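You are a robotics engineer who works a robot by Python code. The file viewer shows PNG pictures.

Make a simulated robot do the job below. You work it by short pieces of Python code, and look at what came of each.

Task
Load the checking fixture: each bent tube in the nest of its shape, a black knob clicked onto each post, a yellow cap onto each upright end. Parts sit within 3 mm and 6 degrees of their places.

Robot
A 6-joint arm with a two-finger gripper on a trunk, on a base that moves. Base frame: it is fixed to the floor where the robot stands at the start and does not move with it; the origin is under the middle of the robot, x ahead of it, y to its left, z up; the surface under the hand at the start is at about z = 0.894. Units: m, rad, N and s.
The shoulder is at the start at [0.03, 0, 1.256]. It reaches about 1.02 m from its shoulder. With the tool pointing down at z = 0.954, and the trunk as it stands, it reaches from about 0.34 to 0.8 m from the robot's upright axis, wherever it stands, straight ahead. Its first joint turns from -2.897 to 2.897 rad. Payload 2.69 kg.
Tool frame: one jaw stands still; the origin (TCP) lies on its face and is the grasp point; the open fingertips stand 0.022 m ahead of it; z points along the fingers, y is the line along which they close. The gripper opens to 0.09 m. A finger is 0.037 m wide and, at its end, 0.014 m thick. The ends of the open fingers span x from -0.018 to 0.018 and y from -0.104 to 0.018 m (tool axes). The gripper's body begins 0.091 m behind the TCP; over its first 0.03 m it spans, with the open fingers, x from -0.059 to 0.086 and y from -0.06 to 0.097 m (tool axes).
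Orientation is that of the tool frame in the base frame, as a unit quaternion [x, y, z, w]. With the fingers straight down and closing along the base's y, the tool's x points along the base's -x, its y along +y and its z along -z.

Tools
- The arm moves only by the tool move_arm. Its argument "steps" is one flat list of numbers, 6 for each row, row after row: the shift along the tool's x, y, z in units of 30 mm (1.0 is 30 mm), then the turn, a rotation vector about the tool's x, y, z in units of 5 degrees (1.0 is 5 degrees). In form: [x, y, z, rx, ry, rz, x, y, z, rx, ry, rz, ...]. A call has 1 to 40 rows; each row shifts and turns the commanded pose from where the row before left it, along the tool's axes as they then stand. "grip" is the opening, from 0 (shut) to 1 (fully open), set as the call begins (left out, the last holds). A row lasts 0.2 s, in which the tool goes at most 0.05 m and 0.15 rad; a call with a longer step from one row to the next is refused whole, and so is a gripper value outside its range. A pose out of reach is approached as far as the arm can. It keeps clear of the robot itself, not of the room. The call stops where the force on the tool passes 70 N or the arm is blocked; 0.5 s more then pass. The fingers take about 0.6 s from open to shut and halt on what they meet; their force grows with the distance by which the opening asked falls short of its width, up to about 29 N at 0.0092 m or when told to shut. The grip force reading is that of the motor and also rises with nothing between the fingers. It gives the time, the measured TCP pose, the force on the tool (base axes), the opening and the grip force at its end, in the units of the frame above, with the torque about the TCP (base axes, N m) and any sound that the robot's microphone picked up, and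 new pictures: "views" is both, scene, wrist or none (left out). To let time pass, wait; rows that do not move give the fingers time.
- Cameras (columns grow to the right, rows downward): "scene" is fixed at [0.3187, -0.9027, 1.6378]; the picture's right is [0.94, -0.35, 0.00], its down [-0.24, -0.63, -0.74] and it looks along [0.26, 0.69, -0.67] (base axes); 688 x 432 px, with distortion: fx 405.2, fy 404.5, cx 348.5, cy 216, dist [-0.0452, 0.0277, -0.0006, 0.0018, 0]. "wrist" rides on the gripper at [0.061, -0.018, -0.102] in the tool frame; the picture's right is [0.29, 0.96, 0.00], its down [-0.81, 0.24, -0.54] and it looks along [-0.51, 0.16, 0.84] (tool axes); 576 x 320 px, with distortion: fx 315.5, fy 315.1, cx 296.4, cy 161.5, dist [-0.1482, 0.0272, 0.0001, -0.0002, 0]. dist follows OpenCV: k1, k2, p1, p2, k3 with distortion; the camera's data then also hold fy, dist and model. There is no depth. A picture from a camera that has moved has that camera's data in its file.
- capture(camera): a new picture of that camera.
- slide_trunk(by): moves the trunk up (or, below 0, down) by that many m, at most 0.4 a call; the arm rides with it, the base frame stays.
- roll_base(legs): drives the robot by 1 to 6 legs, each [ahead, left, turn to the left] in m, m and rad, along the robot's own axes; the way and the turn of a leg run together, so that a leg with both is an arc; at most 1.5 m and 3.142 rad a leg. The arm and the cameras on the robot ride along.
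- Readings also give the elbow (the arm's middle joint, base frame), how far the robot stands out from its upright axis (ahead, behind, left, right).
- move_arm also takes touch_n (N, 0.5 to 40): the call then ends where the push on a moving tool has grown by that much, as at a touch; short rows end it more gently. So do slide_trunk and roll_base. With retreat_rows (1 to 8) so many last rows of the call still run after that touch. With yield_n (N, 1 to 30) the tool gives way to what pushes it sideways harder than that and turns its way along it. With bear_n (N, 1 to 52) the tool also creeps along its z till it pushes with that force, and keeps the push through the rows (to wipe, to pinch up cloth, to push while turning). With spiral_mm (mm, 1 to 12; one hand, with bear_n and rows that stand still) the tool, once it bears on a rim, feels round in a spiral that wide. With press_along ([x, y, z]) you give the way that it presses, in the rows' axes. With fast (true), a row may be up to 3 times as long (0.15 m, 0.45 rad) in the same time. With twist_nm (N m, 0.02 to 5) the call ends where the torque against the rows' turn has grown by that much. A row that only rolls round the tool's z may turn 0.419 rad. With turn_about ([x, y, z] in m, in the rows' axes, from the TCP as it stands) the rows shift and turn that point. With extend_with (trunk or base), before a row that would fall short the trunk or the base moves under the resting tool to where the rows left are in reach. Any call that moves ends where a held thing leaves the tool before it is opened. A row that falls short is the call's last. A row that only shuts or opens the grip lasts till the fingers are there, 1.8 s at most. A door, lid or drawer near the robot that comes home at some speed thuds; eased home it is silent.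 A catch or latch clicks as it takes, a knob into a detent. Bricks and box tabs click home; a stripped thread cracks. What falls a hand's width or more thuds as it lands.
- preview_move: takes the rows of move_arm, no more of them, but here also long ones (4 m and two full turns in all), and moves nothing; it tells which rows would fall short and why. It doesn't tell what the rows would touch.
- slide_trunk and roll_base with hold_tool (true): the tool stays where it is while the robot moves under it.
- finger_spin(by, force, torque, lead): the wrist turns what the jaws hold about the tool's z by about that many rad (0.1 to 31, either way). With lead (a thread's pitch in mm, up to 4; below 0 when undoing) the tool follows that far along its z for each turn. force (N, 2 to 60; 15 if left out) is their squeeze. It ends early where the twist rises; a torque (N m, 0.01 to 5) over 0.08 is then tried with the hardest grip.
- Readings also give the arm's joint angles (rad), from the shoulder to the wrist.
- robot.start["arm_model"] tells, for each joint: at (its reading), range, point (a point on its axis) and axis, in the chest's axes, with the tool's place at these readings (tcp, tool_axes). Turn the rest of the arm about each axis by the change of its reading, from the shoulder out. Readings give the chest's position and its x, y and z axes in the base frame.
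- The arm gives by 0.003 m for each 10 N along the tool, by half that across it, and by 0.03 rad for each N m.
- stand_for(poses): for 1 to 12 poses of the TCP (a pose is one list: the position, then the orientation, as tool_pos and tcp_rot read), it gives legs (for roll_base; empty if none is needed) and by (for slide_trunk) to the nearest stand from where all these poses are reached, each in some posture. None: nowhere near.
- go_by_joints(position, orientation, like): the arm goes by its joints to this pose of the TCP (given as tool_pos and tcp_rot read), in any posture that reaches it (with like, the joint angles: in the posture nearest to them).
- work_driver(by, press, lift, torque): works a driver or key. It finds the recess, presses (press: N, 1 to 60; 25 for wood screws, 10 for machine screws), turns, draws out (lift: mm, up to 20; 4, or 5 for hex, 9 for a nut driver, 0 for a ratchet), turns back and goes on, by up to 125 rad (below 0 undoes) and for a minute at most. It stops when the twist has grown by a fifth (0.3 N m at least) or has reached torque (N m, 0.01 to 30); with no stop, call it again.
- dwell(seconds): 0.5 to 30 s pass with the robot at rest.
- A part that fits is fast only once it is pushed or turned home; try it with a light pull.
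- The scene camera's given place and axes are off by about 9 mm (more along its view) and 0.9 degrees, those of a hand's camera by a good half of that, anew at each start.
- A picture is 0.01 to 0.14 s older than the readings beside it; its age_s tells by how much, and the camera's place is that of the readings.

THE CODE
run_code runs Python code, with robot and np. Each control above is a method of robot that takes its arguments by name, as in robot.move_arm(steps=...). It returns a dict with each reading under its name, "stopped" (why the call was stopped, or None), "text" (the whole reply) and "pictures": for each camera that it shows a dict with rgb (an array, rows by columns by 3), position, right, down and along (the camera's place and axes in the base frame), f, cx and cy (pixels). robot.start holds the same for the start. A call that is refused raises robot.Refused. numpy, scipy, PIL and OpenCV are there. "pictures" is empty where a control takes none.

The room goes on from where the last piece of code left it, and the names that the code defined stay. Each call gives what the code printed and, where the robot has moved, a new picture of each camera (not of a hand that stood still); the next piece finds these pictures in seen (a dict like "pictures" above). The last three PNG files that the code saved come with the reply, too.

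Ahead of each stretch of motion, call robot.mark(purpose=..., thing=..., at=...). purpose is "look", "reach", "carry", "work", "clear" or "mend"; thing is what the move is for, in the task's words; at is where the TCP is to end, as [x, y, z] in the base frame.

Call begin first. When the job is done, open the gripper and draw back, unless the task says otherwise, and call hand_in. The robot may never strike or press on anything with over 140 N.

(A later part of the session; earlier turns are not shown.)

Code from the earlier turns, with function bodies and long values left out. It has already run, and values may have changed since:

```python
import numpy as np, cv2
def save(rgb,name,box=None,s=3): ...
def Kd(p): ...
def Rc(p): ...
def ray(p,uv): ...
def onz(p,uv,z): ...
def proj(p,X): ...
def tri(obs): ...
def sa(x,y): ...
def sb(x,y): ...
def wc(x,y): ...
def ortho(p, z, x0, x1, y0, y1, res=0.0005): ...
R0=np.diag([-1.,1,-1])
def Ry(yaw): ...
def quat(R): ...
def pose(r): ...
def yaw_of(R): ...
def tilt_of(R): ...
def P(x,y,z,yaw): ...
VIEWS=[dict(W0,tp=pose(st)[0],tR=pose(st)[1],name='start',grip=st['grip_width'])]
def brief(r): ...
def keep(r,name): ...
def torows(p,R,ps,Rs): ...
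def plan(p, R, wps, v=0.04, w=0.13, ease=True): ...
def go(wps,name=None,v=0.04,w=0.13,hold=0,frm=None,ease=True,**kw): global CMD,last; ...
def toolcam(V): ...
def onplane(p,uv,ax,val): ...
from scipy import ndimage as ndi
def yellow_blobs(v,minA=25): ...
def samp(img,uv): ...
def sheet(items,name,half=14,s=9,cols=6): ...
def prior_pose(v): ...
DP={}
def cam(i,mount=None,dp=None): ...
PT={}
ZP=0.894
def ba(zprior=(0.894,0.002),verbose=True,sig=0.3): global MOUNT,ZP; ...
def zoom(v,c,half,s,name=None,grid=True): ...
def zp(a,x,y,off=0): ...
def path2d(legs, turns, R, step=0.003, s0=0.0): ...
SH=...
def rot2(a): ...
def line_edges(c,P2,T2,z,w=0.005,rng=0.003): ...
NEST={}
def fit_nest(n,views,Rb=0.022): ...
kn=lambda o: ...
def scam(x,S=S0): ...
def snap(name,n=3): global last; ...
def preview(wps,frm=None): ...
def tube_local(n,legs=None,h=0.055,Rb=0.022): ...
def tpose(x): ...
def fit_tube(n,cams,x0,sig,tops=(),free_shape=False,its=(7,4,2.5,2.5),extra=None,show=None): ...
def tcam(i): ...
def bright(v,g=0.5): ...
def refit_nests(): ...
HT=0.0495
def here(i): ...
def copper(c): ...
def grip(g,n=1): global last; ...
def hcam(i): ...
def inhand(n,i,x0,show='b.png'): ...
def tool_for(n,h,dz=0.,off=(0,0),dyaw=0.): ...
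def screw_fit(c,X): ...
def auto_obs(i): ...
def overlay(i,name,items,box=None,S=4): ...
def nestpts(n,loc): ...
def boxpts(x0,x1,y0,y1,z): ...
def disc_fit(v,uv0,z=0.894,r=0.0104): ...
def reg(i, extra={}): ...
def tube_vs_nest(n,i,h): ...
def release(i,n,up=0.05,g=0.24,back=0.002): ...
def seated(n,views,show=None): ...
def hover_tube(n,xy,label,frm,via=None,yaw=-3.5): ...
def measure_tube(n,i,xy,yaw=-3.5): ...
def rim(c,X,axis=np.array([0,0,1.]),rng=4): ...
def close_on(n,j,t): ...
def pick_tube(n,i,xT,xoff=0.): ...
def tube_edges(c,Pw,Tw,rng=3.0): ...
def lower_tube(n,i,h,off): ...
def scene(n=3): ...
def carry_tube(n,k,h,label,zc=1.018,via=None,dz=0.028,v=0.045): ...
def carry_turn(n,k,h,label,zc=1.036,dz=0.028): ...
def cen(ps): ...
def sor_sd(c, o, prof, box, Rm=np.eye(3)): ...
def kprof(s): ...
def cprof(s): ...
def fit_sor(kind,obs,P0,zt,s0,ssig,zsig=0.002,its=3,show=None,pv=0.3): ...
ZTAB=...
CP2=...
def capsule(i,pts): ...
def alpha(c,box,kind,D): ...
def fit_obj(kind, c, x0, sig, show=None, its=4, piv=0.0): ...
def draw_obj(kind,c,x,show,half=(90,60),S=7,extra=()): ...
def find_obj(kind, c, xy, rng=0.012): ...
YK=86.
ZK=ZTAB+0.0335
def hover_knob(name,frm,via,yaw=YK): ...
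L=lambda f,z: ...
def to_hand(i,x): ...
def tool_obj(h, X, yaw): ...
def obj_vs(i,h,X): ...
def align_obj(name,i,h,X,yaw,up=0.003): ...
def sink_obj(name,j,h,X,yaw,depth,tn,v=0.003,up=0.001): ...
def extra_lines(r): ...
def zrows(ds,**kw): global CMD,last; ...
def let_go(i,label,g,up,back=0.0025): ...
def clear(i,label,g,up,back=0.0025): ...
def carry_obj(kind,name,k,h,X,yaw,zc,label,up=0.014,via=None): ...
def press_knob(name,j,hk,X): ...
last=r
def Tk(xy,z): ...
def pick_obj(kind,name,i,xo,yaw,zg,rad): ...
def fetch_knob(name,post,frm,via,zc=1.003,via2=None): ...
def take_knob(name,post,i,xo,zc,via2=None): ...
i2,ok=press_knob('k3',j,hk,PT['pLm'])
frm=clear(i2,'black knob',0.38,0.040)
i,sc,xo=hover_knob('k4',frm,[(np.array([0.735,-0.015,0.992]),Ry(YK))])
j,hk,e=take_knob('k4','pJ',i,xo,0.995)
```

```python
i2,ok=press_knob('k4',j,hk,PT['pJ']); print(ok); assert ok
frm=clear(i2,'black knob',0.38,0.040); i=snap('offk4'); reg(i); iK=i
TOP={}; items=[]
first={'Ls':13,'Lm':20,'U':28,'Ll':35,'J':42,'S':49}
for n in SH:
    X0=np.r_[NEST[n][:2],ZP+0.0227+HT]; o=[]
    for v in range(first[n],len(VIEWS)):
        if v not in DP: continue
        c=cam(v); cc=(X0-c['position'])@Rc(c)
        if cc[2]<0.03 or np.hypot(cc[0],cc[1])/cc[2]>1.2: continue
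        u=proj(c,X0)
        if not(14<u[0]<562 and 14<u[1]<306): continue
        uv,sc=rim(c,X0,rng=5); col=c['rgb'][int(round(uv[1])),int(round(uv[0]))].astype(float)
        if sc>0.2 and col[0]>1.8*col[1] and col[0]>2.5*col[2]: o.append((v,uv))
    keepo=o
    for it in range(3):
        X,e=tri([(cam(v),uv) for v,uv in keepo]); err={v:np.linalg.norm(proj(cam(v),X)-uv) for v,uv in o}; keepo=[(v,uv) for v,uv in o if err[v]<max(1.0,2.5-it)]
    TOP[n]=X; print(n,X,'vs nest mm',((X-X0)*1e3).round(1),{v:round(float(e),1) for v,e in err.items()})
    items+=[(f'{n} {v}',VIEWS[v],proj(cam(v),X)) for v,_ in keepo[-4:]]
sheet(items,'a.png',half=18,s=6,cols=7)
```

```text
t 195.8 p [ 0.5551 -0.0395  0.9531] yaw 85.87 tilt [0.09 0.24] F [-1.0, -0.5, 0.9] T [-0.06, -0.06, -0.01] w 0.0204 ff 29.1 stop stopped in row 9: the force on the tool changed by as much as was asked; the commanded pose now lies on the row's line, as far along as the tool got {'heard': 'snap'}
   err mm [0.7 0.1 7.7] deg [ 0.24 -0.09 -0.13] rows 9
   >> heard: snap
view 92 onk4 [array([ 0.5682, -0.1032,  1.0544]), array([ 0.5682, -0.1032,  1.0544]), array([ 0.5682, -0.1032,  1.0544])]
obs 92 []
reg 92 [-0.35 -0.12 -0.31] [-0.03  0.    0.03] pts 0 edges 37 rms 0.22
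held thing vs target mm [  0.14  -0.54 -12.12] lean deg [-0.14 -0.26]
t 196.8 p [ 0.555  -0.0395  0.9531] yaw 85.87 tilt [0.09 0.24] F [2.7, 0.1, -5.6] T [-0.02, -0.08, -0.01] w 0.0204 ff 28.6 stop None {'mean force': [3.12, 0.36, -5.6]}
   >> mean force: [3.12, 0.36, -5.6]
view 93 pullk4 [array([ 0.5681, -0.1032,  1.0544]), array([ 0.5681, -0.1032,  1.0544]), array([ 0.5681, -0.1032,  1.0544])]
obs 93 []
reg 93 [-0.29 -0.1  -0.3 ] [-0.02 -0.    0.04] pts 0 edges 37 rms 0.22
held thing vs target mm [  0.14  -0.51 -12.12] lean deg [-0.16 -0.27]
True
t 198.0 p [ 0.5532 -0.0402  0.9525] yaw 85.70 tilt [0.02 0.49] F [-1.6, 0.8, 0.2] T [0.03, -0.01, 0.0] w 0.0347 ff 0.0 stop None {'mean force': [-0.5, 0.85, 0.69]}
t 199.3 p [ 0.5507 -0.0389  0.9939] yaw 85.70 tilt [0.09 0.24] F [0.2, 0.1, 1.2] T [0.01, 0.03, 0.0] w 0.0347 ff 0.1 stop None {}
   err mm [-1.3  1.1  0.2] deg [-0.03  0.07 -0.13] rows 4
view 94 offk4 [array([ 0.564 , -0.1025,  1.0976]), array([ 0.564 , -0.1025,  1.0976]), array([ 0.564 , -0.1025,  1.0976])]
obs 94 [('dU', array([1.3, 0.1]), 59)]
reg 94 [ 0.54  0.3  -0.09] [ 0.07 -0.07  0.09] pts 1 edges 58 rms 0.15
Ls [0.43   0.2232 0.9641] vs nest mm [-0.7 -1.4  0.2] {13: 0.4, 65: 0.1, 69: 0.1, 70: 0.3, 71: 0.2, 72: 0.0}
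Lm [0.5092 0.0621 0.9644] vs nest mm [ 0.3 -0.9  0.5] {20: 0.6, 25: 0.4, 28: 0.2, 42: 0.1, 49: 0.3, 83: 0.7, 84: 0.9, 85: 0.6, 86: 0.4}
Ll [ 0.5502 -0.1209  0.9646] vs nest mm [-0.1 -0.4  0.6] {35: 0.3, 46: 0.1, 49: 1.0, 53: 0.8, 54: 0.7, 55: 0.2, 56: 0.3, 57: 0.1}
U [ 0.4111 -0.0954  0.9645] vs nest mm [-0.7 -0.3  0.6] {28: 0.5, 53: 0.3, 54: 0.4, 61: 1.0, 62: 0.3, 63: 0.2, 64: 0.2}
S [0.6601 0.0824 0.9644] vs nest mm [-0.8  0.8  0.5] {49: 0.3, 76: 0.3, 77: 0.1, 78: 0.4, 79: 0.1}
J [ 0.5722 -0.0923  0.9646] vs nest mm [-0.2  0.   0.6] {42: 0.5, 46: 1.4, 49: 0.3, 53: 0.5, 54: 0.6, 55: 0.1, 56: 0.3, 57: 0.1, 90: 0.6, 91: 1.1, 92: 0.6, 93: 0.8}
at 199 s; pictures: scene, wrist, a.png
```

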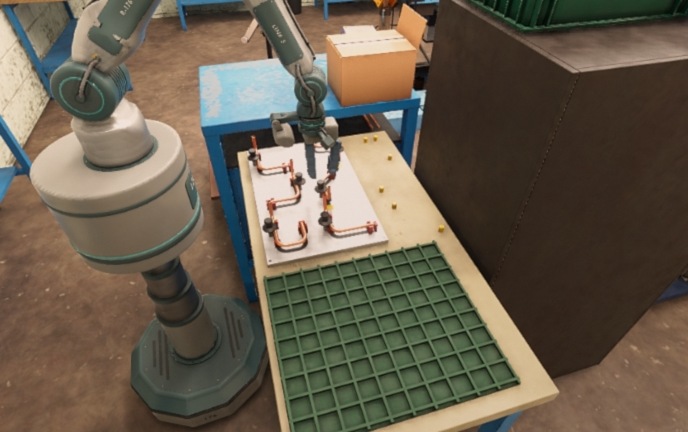

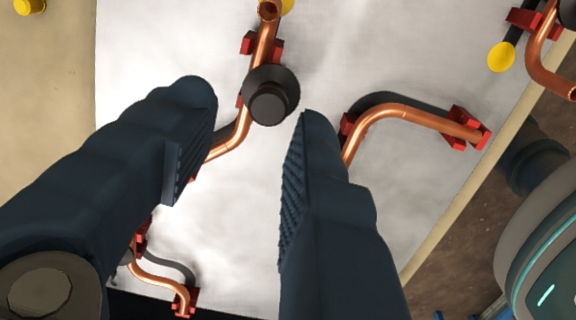

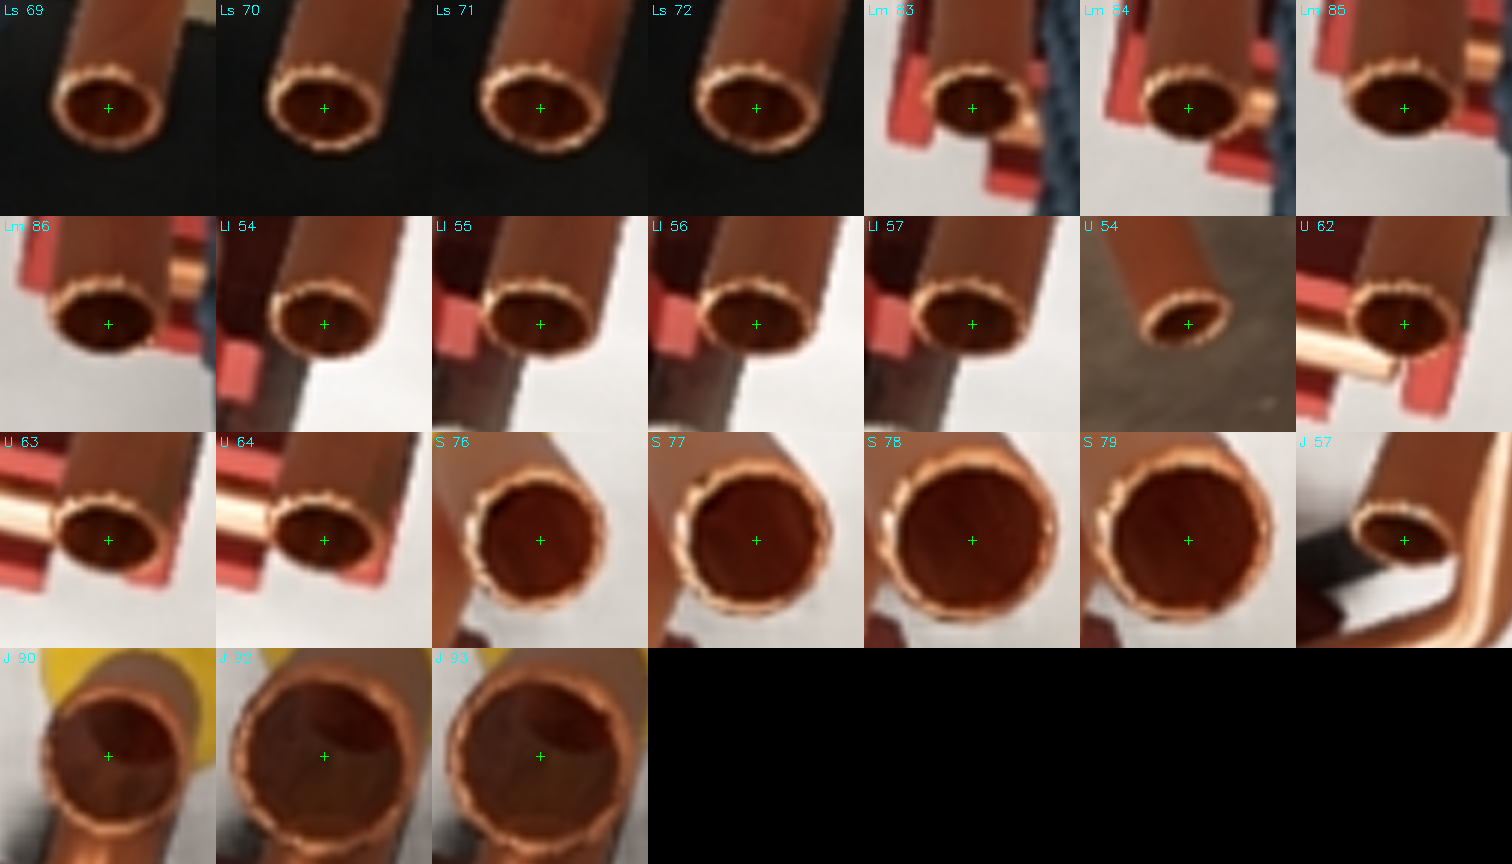

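```python
CPos={n:np.array(v) for n,v in CP2.items()}
reg(80)
for n,uv in(('c1',(196,262)),('c2',(149,255))): CPos[n]=onz(cam(80),uv,ZTAB+0.0184)[:2]
print(CPos)
ZTB=0.878; RC=0.0065; ZC=ZTB+0.0232
def hover_cap(name,frm,via,yaw=YK):
    R=Ry(yaw); g=np.r_[CPos[name],ZC]+R[:,1]*(RC+0.0007); robot.mark(purpose='reach',thing='yellow cap',at=list(g))
    go(via+[(g+R[:,1]*0.004+[0,0,0.033],R)],frm=frm,v=0.045,w=0.143,hold=1,grip=0.29); i=snap('hov'+name)
    sc,o=find_obj('c',cam(i),CPos[name]); return i,sc,fit_obj('c',cam(i),np.r_[o[:2],ZTB,0,0],[.003,.003,.0005,.1,.1],show='a.png')
i,sc,xo=hover_cap('c4',here(iK),[(np.array([0.68,-0.054,0.985]),Ry(YK))])
```

```text
obs 80 [('dS', array([0.8, 0.9]), 60)]
reg 80 [ 0.62 -0.29 -0.32] [ 0.   -0.01  0.01] pts 1 edges 19 rms 0.08
{'c1': array([0.7979, 0.1937]), 'c2': array([0.8349, 0.1957]), 'c3': array([0.8366, 0.0798]), 'c4': array([ 0.7429, -0.0615]), 'c5': array([ 0.7472, -0.1405]), 'c6': array([ 0.8247, -0.2668])}
t 201.1 p [ 0.7339 -0.0606  0.9349] yaw 85.70 tilt [-0.33 -0.15] F [0.7, 0.3, 0.6] T [0.0, 0.01, -0.04] w 0.0264 ff 0.1 stop None {}
   err mm [2.2 0.1 0.7] deg [-0.15  0.33 -0.3 ] rows 7
view 95 hovc4 [array([ 0.7485, -0.1225,  1.0367]), array([ 0.7485, -0.1225,  1.0367]), array([ 0.7485, -0.1225,  1.0367])]
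found [ 0.7439 -0.0615  0.8773] score 0.90
c fit [ 0.7438 -0.0616  0.8784] [-0.02  0.02] sd [0.06 0.24 0.54 0.1  0.1 ] npx 604 rms 0.10
at 201 s; pictures: scene, wrist, a.png
```

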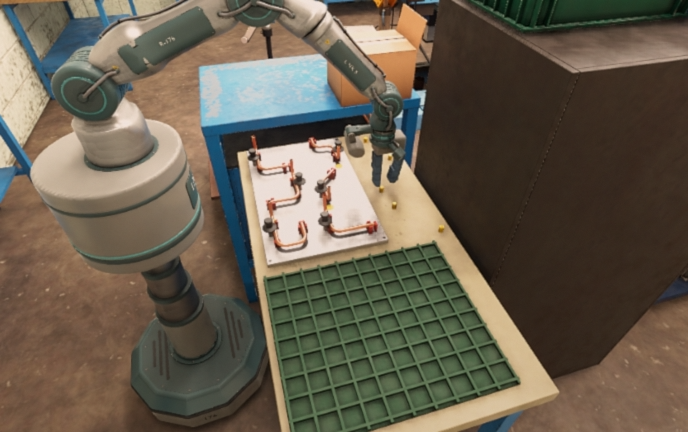

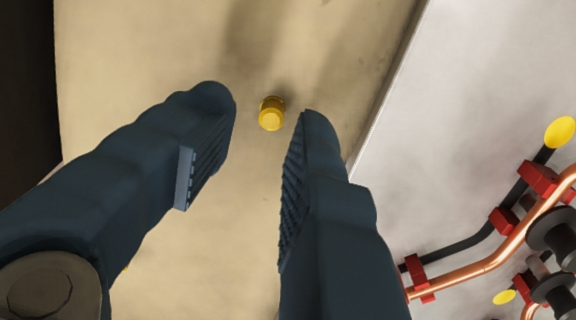

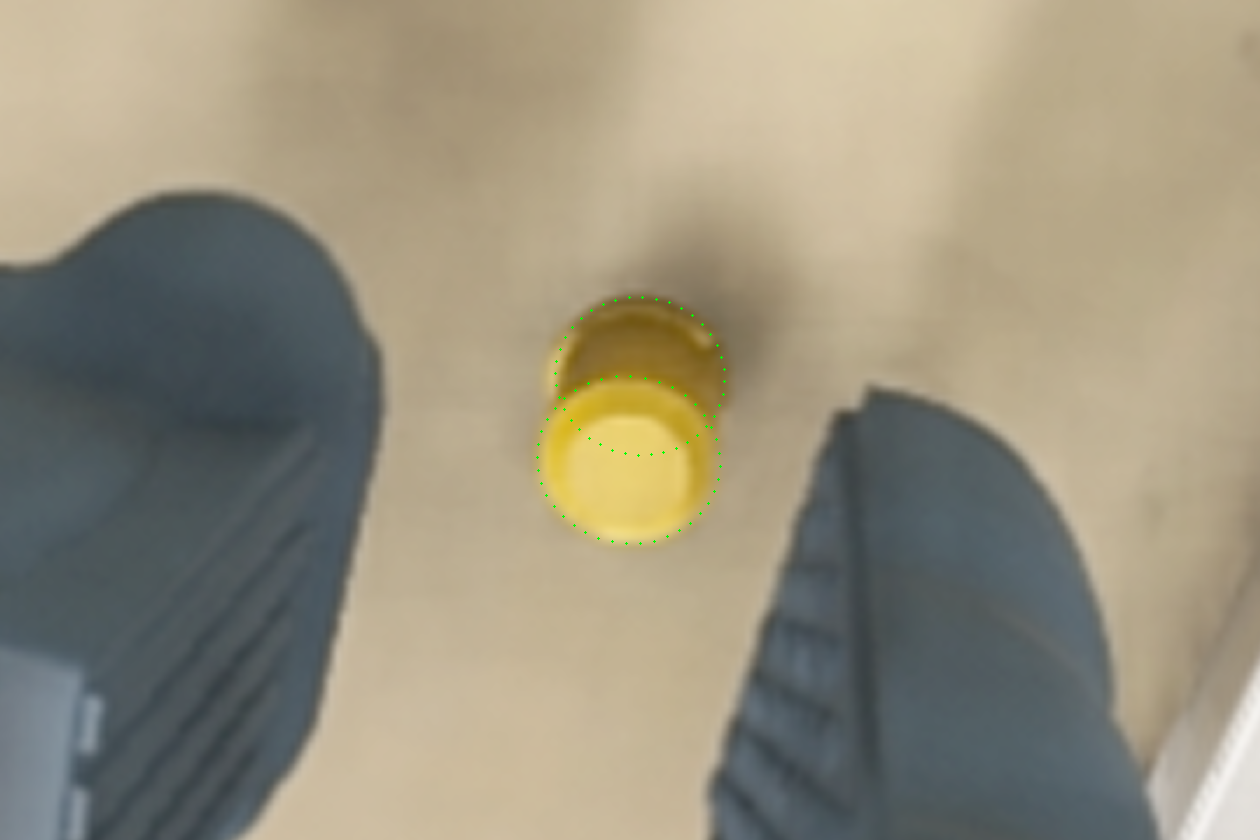

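```python
R=Ry(YK); g=np.r_[xo[:2],ZC]+R[:,1]*(0.007+0.001)
go([(g+R[:,1]*0.0025+[0,0,0.014],R),(g+R[:,1]*0.001+[0,0,0.005],R),(g,R)],frm=here(i),v=0.005,hold=1,touch_n=3); j=snap('atc4'); reg(j)
x=fit_obj('c',cam(j),np.r_[xo[:2],ZTB,0,0],[.003,.003,.0005,.1,.1],show='a.png'); t=to_hand(j,x); print('in hand frame',t)
```

```text
t 203.4 p [ 0.7334 -0.0627  0.9026] yaw 86.19 tilt [-0.16  0.01] F [0.4, 0.3, -0.2] T [0.01, -0.03, 0.02] w 0.0264 ff 0.2 stop stopped in row 9: the force on the tool changed by as much as was asked; the commanded pose now lies on the row's line, as far along as the tool got {}
   err mm [-2.4 -1.7  1.4] deg [0.01 0.16 0.19] rows 9
view 96 atc4 [array([ 0.7491, -0.1242,  1.0053]), array([ 0.7491, -0.1242,  1.0053]), array([ 0.7491, -0.1242,  1.0053])]
obs 96 []
reg 96 [-0.06 -0.24 -0.16] [-0.01 -0.    0.01] pts 0 edges 30 rms 0.12
c fit [ 0.7426 -0.062   0.8782] [-0.01 -0.02] sd [0.05 0.26 0.43 0.1  0.1 ] npx 575 rms 0.12
in hand frame [ 0.0013 -0.0087 -0.0242 -0.1954 -0.0391]
at 203 s; pictures: scene, wrist, a.png
```

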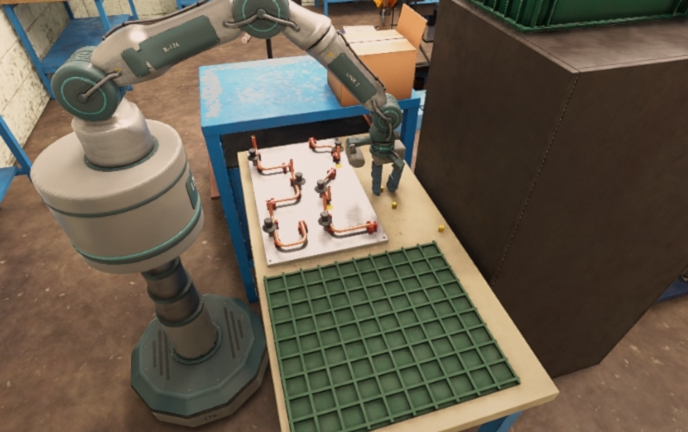

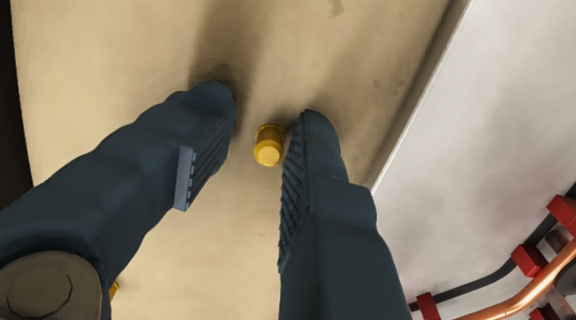

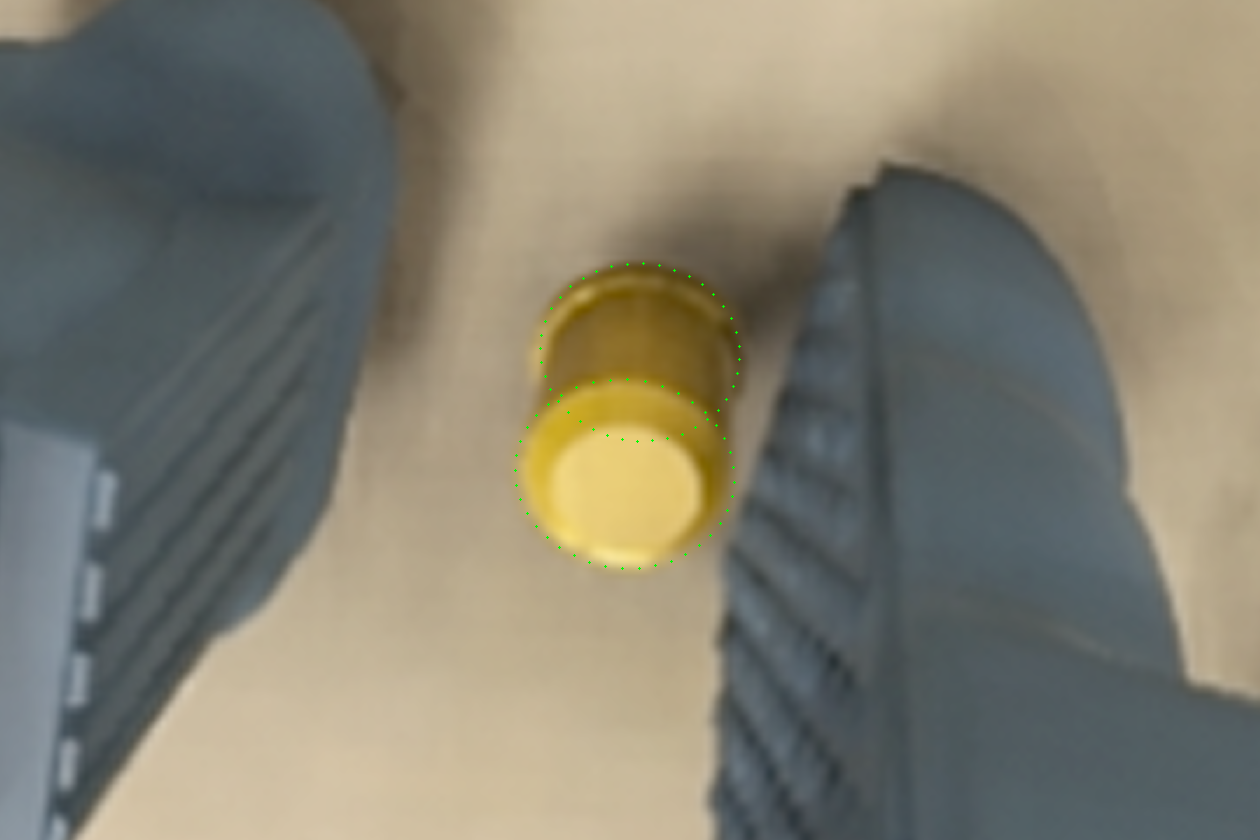

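```python
CS,_,_=fit_sor('c',[(95,'c4'),(96,'c4'),(24,'c4'),(48,'c4'),(46,'c4'),(50,'c5'),(52,'c5'),(60,'c6')],{'c4':np.array([0.7432,-0.0617]),'c5':CPos['c5'],'c6':CPos['c6']},ZTB,np.array([7.2,1.8,6.35,6.35,16.2,4.5,18.0])*1e-3,np.array([.1,.1,.05,.05,.3,.1,.3])*1e-3,zsig=0.0005,pv=1.5,its=2,show='c.png')
p,R=here(j)
go([(p+R[:,1]*(t[1]+0.0072)+[0,0,0.0003],R)],frm=(p,R),hold=4,grip=0.0); k=snap('grc4')
draw_obj('c',hcam(k),np.r_[t[0],-0.0058,t[2]-0.0003,0,0],'a.png',half=(60,40),S=11)
```

```text
shape mm [ 7.06  1.66  6.14  6.57 16.37  4.5  18.2 ] table z 0.8775 {'c4': array([ 0.7438, -0.0609]), 'c5': array([ 0.7475, -0.1401]), 'c6': array([ 0.8246, -0.2659])} npx [601, 596, 433, 627, 537, 554, 644, 788] rms 0.11
t 204.4 p [ 0.7355 -0.0615  0.9016] yaw 86.19 tilt [-0.16  0.01] F [-0.1, 0.5, 0.6] T [-0.04, -0.02, 0.0] w 0.0119 ff 29.3 stop None {'mean force': [0.1, -0.21, 0.24]}
   err mm [ 0.1  1.4 -1.1] deg [ 0.05 -0.01 -0.05] rows 5
view 97 grc4 [array([ 0.7503, -0.1234,  1.0047]), array([ 0.7503, -0.1234,  1.0047]), array([ 0.7503, -0.1234,  1.0047])]
at 204 s; pictures: scene, wrist, c.png, a.png
```

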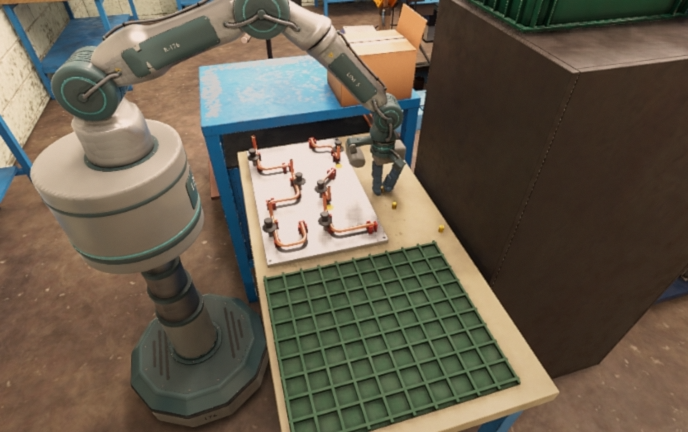

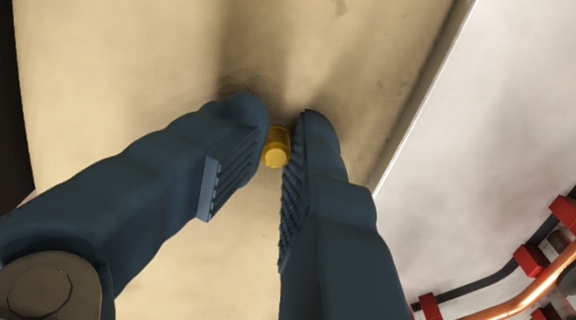

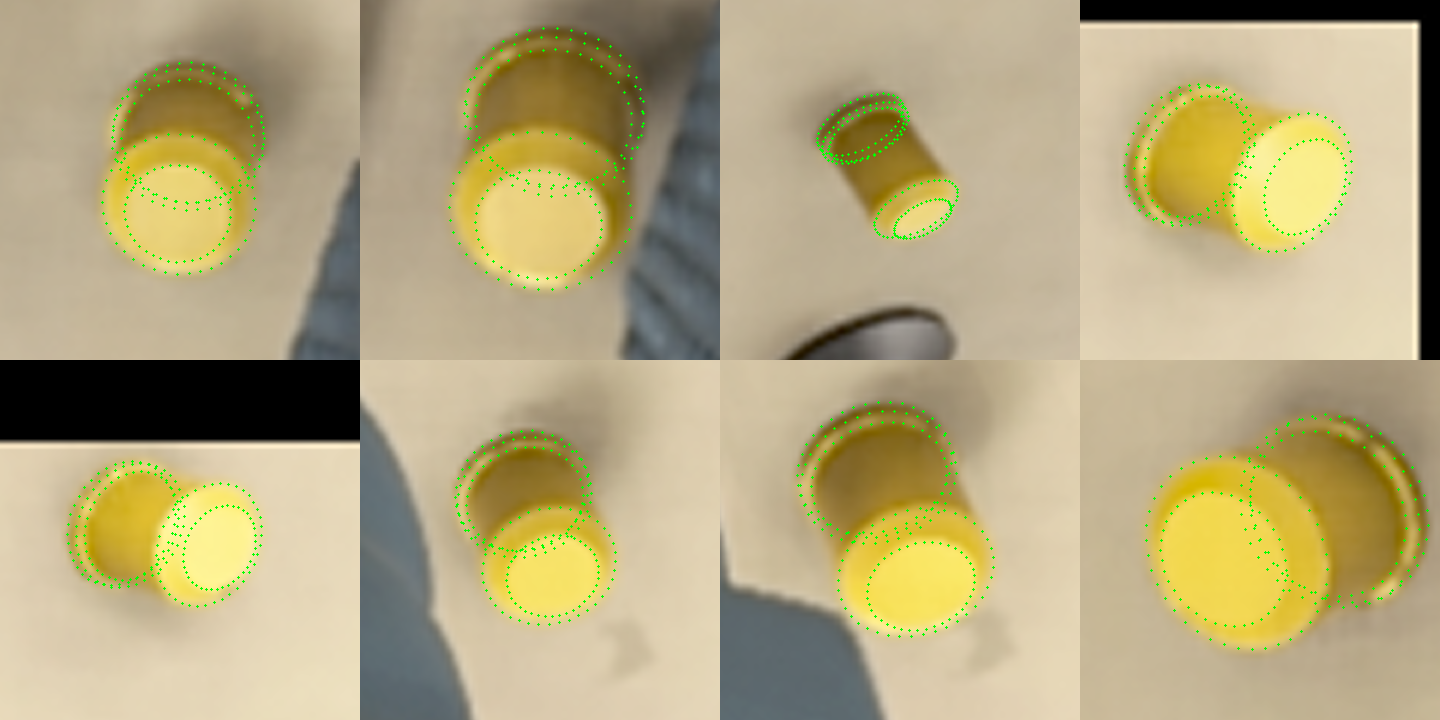

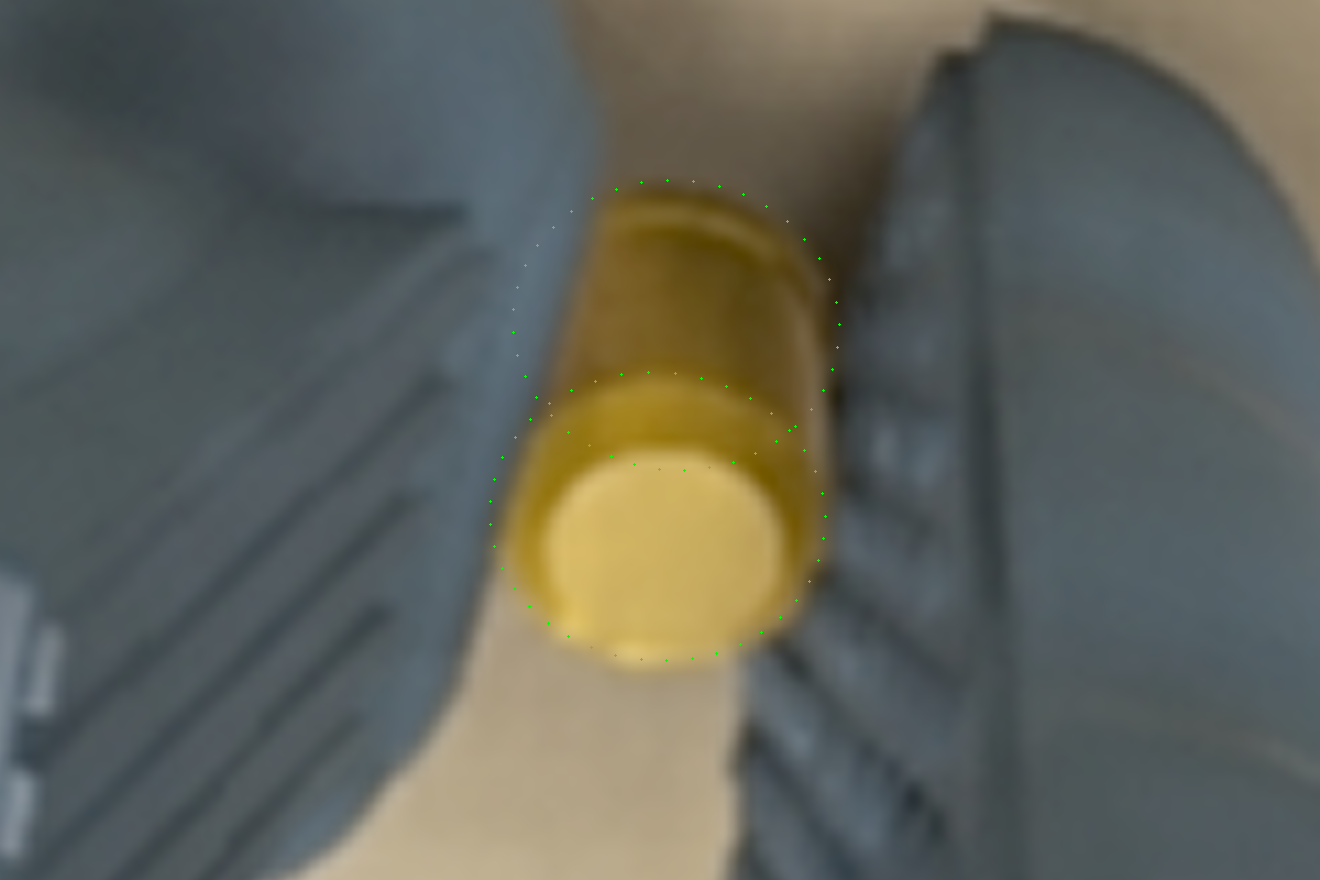

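```python
def cap_rings(c,x0,rng=0.0025):
    a=c['rgb'].astype(float); G=np.log(ndi.gaussian_filter(a[...,0]*.5+a[...,1]*.5,0.4)+8)
    def search(fn,cen):
        cen=np.array(cen,float)
        for st_,rg in((0.00025,rng),(0.00005,0.0003)):
            g=np.arange(-rg,rg+1e-9,st_); D=np.stack(np.meshgrid(g,g),-1).reshape(-1,2)+cen; sc=fn(D); cen=D[np.argmax(sc)]
        return cen,sc.max()
    def ring(D,r,z,th):
        X=np.concatenate([D[:,None,:]+np.c_[r*np.cos(th),r*np.sin(th)][None],np.full((len(D),len(th),1),z)],2)
        return samp(G,proj(c,X.reshape(-1,3))).reshape(len(D),-1)
    th=np.linspace(0,2*np.pi,48,endpoint=False); zt=x0[2]+0.0182
    top,s1=search(lambda D:np.clip(np.abs(ring(D,0.0041,zt,th)-ring(D,0.0049,zt,th)),0,0.25).mean(1),x0[:2])
    d=c['position'][:2]-x0[:2]; a0=np.arctan2(d[1],d[0]); th2=a0+np.radians(np.linspace(-62,25,30)); zl=x0[2]+0.0019
    lip,s2=search(lambda D:(ring(D,0.00665,zl,th2)-0.5*ring(D,0.00735,zl,th2)-0.5*ring(D,0.00595,zl,th2)).mean(1),x0[:2])
    print('top',(top*1e3).round(2),'%.2f'%s1,'lip',(lip*1e3).round(2),'%.2f'%s2); return top,lip,s1,s2
tp=fit_obj('c',hcam(96),np.r_[t[:3],0,0],[.003,.003,.0002,.1,.1])
cap_rings(hcam(96),tp); cap_rings(hcam(97),np.r_[t[0],-0.0058,tp[2]])
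t95=to_hand(95,xo); print(t95); cap_rings(hcam(95),t95)
```

```text
c fit [ 0.0016 -0.0087 -0.0243] [-0.    0.01] sd [0.14 0.05 0.19 0.1  0.1 ] npx 571 rms 0.11
top [ 1.89 -8.66] 0.17 lip [ 1.54 -8.56] 0.13
top [ 1.85 -5.35] 0.20 lip [ 1.5 -5.5] 0.15
[-0.0001 -0.01   -0.056  -0.1999 -0.0722]
top [-0.13 -9.88] 0.11 lip [  0.12 -10.03] 0.10
at 204 s; pictures: none, as the robot has not moved
```

```python
def cap_inhand(j,k,t):
    tp=fit_obj('c',hcam(j),np.r_[t[:3],0,0],[.003,.003,.0002,.1,.1]); a=cap_rings(hcam(j),tp); b=cap_rings(hcam(k),np.r_[tp[0],-0.0056,tp[2]])
    dt,dl=b[0]-a[0],b[1]-a[1]; ax=(dt-dl)/0.0163
    h=np.r_[tp[:2]+dl-ax*0.0019,tp[2],np.degrees([-ax[1],ax[0]])]; print('cap in hand',h); return h,b
def carry_cap(name,k,h,b,X,yaw,zc=1.018,via=None,up=0.021):
    p0,R_=here(k); p,R=tool_obj(h,np.array(X)+[0,0,up],yaw); robot.mark(purpose='carry',thing='yellow cap',at=list(tool_obj(h,np.array(X)-[0,0,.014],yaw)[0]))
    u=(p-p0)[:2]; dist=np.linalg.norm(u); u/=dist
    w=[(p0+[0,0,0.04],R_),(np.r_[p0[:2]+u*min(0.07,dist*.4),zc],R_)]+(via or [])+[(np.r_[p[:2]-u*0.02,zc],R),(p,R)]
    go(w,frm=(p0,R_),v=0.042,w=0.14,hold=1); return look_cap('ov'+name,h,b,X)
def look_cap(name,h,b,X):
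    i=snap(name); reg(i); b2=cap_rings(hcam(i),h); print('slip mm',((b2[0]-b[0])*1e3).round(2),((b2[1]-b[1])*1e3).round(2)); obj_vs(i,h,X)
    p,R=here(i); ring=[R0@R.T@(np.array(X)+0.0046*np.array([np.cos(a),np.sin(a),0])-p) for a in np.linspace(0,2*np.pi,16,endpoint=False)]
    draw_obj('c',hcam(i),h,'b.png',half=(60,48),S=10,extra=ring); return i
h,b=cap_inhand(96,97,t)
i=carry_cap('c4',97,h,b,TOP['S'],YK)
```

```text
c fit [ 0.0016 -0.0087 -0.0243] [-0.    0.01] sd [0.14 0.05 0.19 0.1  0.1 ] npx 571 rms 0.11
top [ 1.89 -8.66] 0.17 lip [ 1.54 -8.56] 0.13
top [ 1.84 -5.35] 0.20 lip [ 1.49 -5.45] 0.15
cap in hand [ 0.0015 -0.0056 -0.0243 -0.703   0.    ]
t 206.4 p [0.6547 0.081  1.0095] yaw 86.19 tilt [-0.97  0.19] F [0.2, -0.4, 0.5] T [0.04, 0.0, -0.02] w 0.0119 ff 28.8 stop None {}
   err mm [-0.  -0.3 -0.2] deg [0.15 0.26 0.19] rows 8
view 98 ovc4 [array([0.6696, 0.0181, 1.1116]), array([0.6696, 0.0181, 1.1116]), array([0.6696, 0.0181, 1.1116])]
obs 98 [('dLm', array([ 0.2, -0.6]), 53), ('dS', array([ 0.7, -0.3]), 59), ('sc2', array([ 0.2, -0.2]))]
reg 98 [0.34 0.26 0.34] [-0. -0. -0.] pts 3 edges 20 rms 0.31
top [ 1.69 -5.37] 0.20 lip [ 0.44 -5.52] 0.22
slip mm [-0.15 -0.02] [-1.05 -0.07]
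held thing vs target mm [-0.37 -0.26 21.03] lean deg [ 0.23 -0.14]
at 206 s; pictures: scene, wrist, b.png
```

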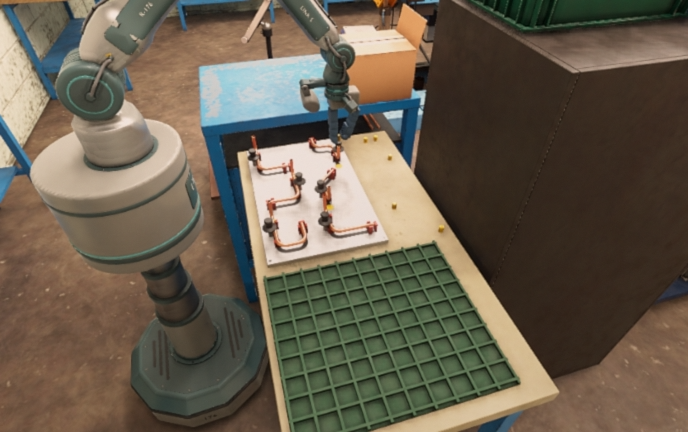

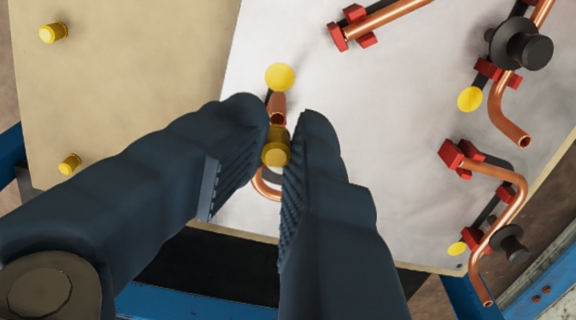

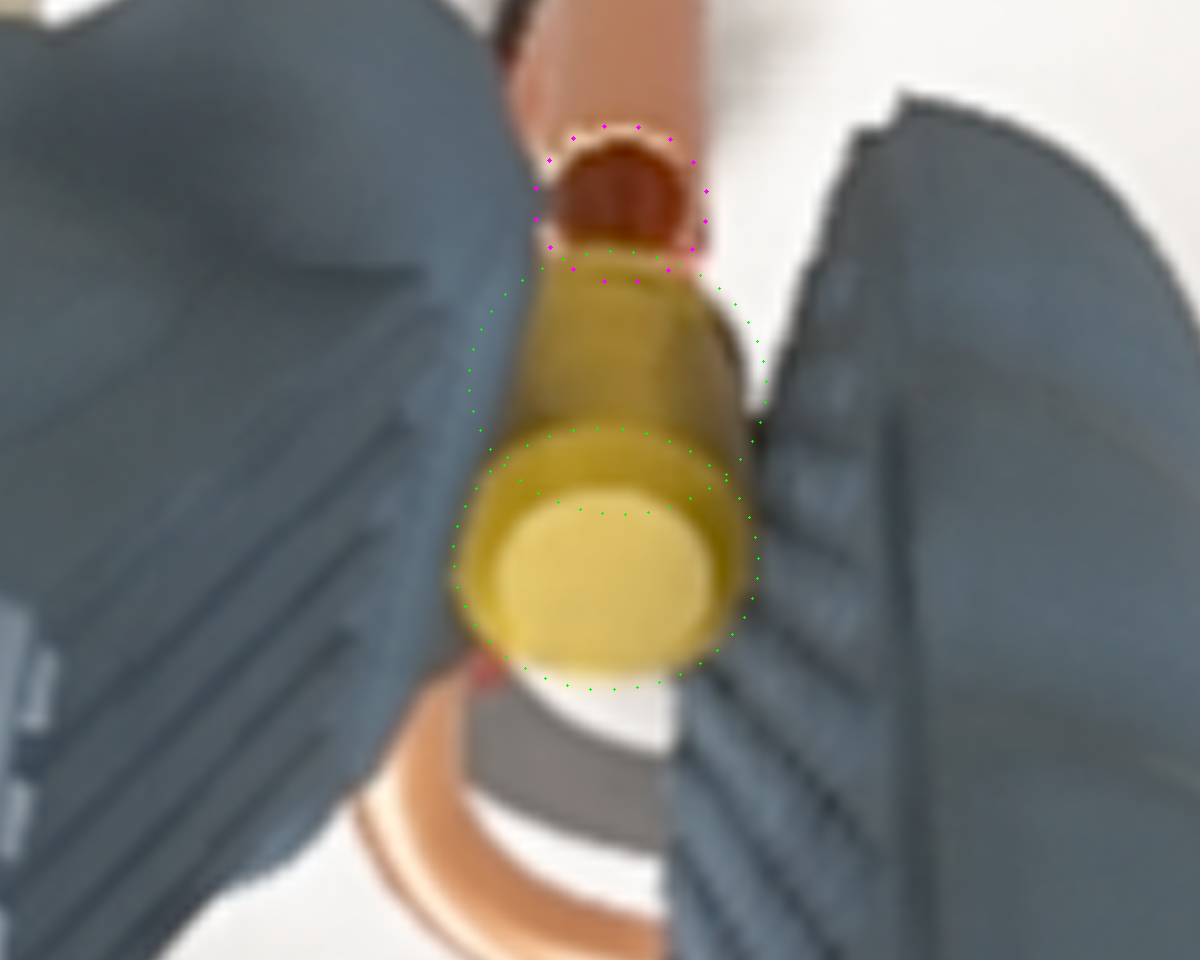

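```python
j,e=align_obj('c4',i,h,TOP['S'],YK,up=0.0035)
k,e=sink_obj('c4',j,h,TOP['S'],YK,0.020,4.5)
b2=cap_rings(hcam(k),h); draw_obj('c',hcam(k),h,'a.png',half=(60,48),S=10)
```

```text
t 207.4 p [0.6549 0.0812 0.9908] yaw 85.87 tilt [-0.57 -0.06] F [0.5, -0.3, -0.2] T [-0.01, 0.01, -0.04] w 0.0119 ff 29.1 stop None {}
   err mm [ 0.2 -0.1 -1.4] deg [-0.11 -0.13 -0.13] rows 5
view 99 nearc4 [array([0.6691, 0.0188, 1.0943]), array([0.6691, 0.0188, 1.0943]), array([0.6691, 0.0188, 1.0943])]
obs 99 [('dLm', array([-0.7, -1.6]), 59), ('dLs', array([-0.1, -1. ]), 34), ('dS', array([ 0.1, -1.1]), 58), ('sc1', array([ 0.4, -1. ])), ('sc2', array([-0.3, -1.2]))]
reg 99 [-0.05  0.44  1.19] [-0.02  0.02 -0.04] pts 5 edges 18 rms 0.38
held thing vs target mm [-0.2   0.07  3.72] lean deg [-0.12  0.11]
t 209.8 p [0.655  0.0823 0.9739] yaw 86.11 tilt [-0.73 -0.06] F [-0.3, -1.5, 2.8] T [0.01, 0.02, 0.03] w 0.0119 ff 29.1 stop stopped in row 9: the force on the tool changed by as much as was asked; the commanded pose now lies on the row's line, as far along as the tool got {'heard': 'snap'}
   err mm [0.3 1.  5.2] deg [-0.1   0.03  0.11] rows 9
   >> heard: snap
view 100 onc4 [array([0.6702, 0.0191, 1.0761]), array([0.6702, 0.0191, 1.0761]), array([0.6702, 0.0191, 1.0761])]
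obs 100 [('dLm', array([-1.,  0.]), 59), ('dS', array([-0.2,  0.4]), 50), ('sc1', array([-0., -0.])), ('sc2', array([-0.7, -0.1]))]
reg 100 [-0.06 -0.39  0.54] [-0.01  0.03  0.02] pts 4 edges 18 rms 0.28
held thing vs target mm [  0.05  -0.09 -14.48] lean deg [0.06 0.12]
top [ 1.79 -5.37] 0.19 lip [ 0.44 -4.82] 0.10
at 210 s; pictures: scene, wrist, a.png
```

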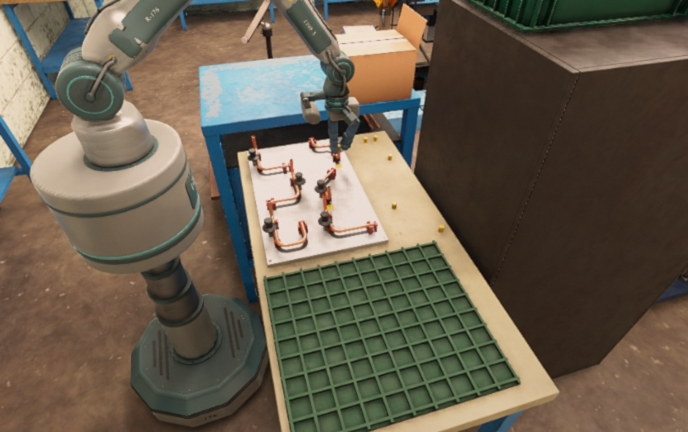

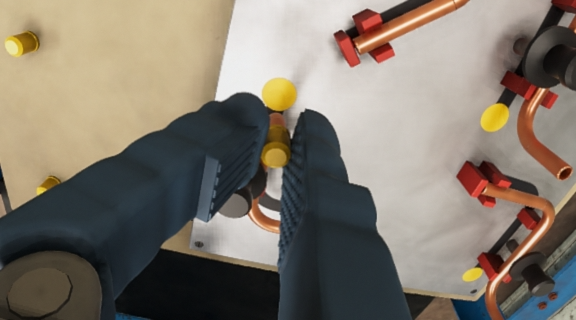

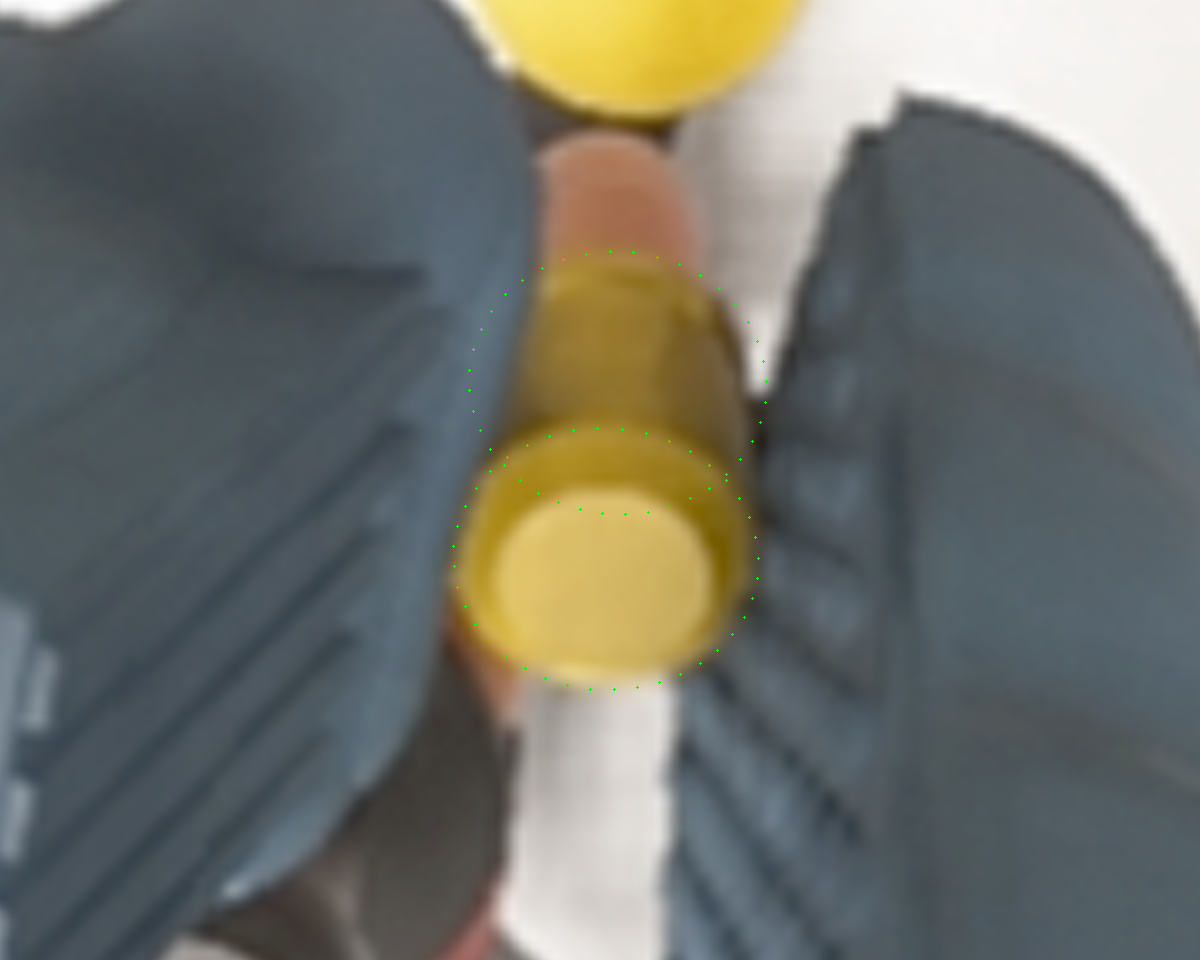

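```python
robot.mark(purpose='work',thing='yellow cap',at=list(here(k)[0]-[0,0,0.001]))
r=zrows([0.001,0.0007,0,0,0]); i1=snap('pressc4'); reg(i1); obj_vs(i1,h,TOP['S']); cap_rings(hcam(i1),h)
r=zrows([-0.002,-0.0016,0,0,0]); i2=snap('pullc4'); reg(i2); obj_vs(i2,h,TOP['S']); cap_rings(hcam(i2),h)
```

```text
t 210.8 p [0.655  0.0822 0.9737] yaw 86.03 tilt [-0.81  0.03] F [-1.9, -0.6, 5.8] T [0.01, 0.06, 0.0] w 0.0119 ff 29.3 stop None {'mean force': [-0.92, -1.31, 5.08]}
   >> mean force: [-0.92, -1.31, 5.08]
view 101 pressc4 [array([0.6701, 0.0189, 1.0759]), array([0.6701, 0.0189, 1.0759]), array([0.6701, 0.0189, 1.0759])]
obs 101 [('dLm', array([-0.8,  0.4]), 52), ('dS', array([-0. ,  0.6]), 51), ('sc1', array([-0. ,  0.1])), ('sc2', array([-0.5,  0.3]))]
reg 101 [ 0.01 -0.43  0.39] [-0.03 -0.    0.03] pts 4 edges 18 rms 0.30
held thing vs target mm [  0.1   -0.21 -14.8 ] lean deg [0.04 0.08]
top [ 1.44 -5.27] 0.19 lip [ 0.44 -4.82] 0.09
t 212.1 p [0.6529 0.0809 0.9751] yaw 86.03 tilt [-0.81  0.03] F [-0.3, 1.3, -2.0] T [0.03, 0.02, -0.02] w 0.0119 ff 28.8 stop None {'mean force': [-0.31, -0.19, -0.81]}
   >> mean force: [-0.31, -0.19, -0.81]
view 102 pullc4 [array([0.6695, 0.0177, 1.0772]), array([0.6695, 0.0177, 1.0772]), array([0.6695, 0.0177, 1.0772])]
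obs 102 [('dLm', array([ 1.8, -0.9]), 52), ('dS', array([ 2.2, -0.9]), 50), ('sc1', array([ 1.4, -0.2])), ('sc2', array([ 1.4, -0.2]))]
reg 102 [1.17 0.87 0.05] [-0.03 -0.01 -0.02] pts 4 edges 19 rms 0.32
held thing vs target mm [ -0.15  -0.19 -13.8 ] lean deg [0.05 0.1 ]
top [ 1.84 -5.42] 0.19 lip [ 0.44 -4.77] 0.10
at 212 s; pictures: scene, wrist
```

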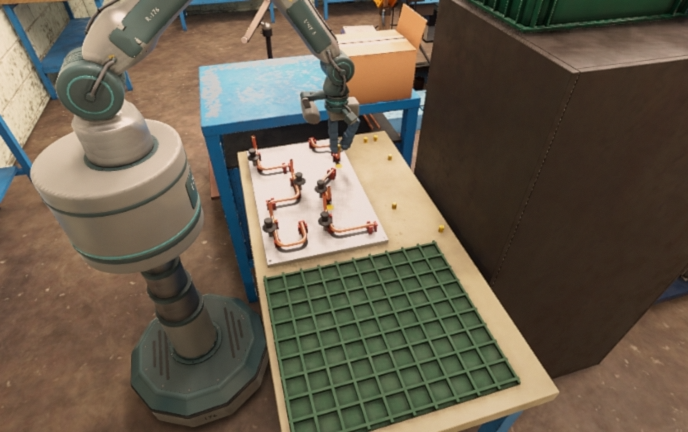

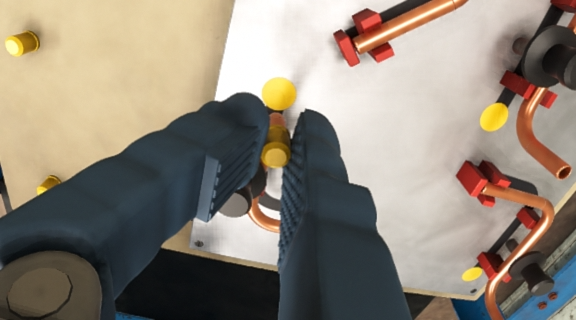

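```python
r=zrows([-0.0012,0,0,0]); i2=snap('pullc4b'); reg(i2); obj_vs(i2,h,TOP['S']); cap_rings(hcam(i2),h)
```

```text
t 212.9 p [0.6531 0.0811 0.9756] yaw 86.03 tilt [-0.82 -0.13] F [0.9, 1.0, -4.7] T [-0.06, 0.08, 0.01] w 0.0119 ff 29.4 stop None {'mean force': [0.71, -0.35, -3.75]}
   >> mean force: [0.71, -0.35, -3.75]
view 103 pullc4b [array([0.6699, 0.0181, 1.0777]), array([0.6699, 0.0181, 1.0777]), array([0.6699, 0.0181, 1.0777])]
obs 103 [('dLm', array([ 1.7, -1.2]), 58), ('dS', array([ 2.1, -1. ]), 51), ('sc2', array([ 1.2, -0.5]))]
reg 103 [1.07 0.92 0.21] [ 0.01 -0.02 -0.01] pts 3 edges 19 rms 0.27
held thing vs target mm [  0.     0.01 -13.2 ] lean deg [0.09 0.18]
top [ 1.79 -5.52] 0.19 lip [ 0.44 -4.77] 0.11
at 213 s; pictures: scene, wrist
```

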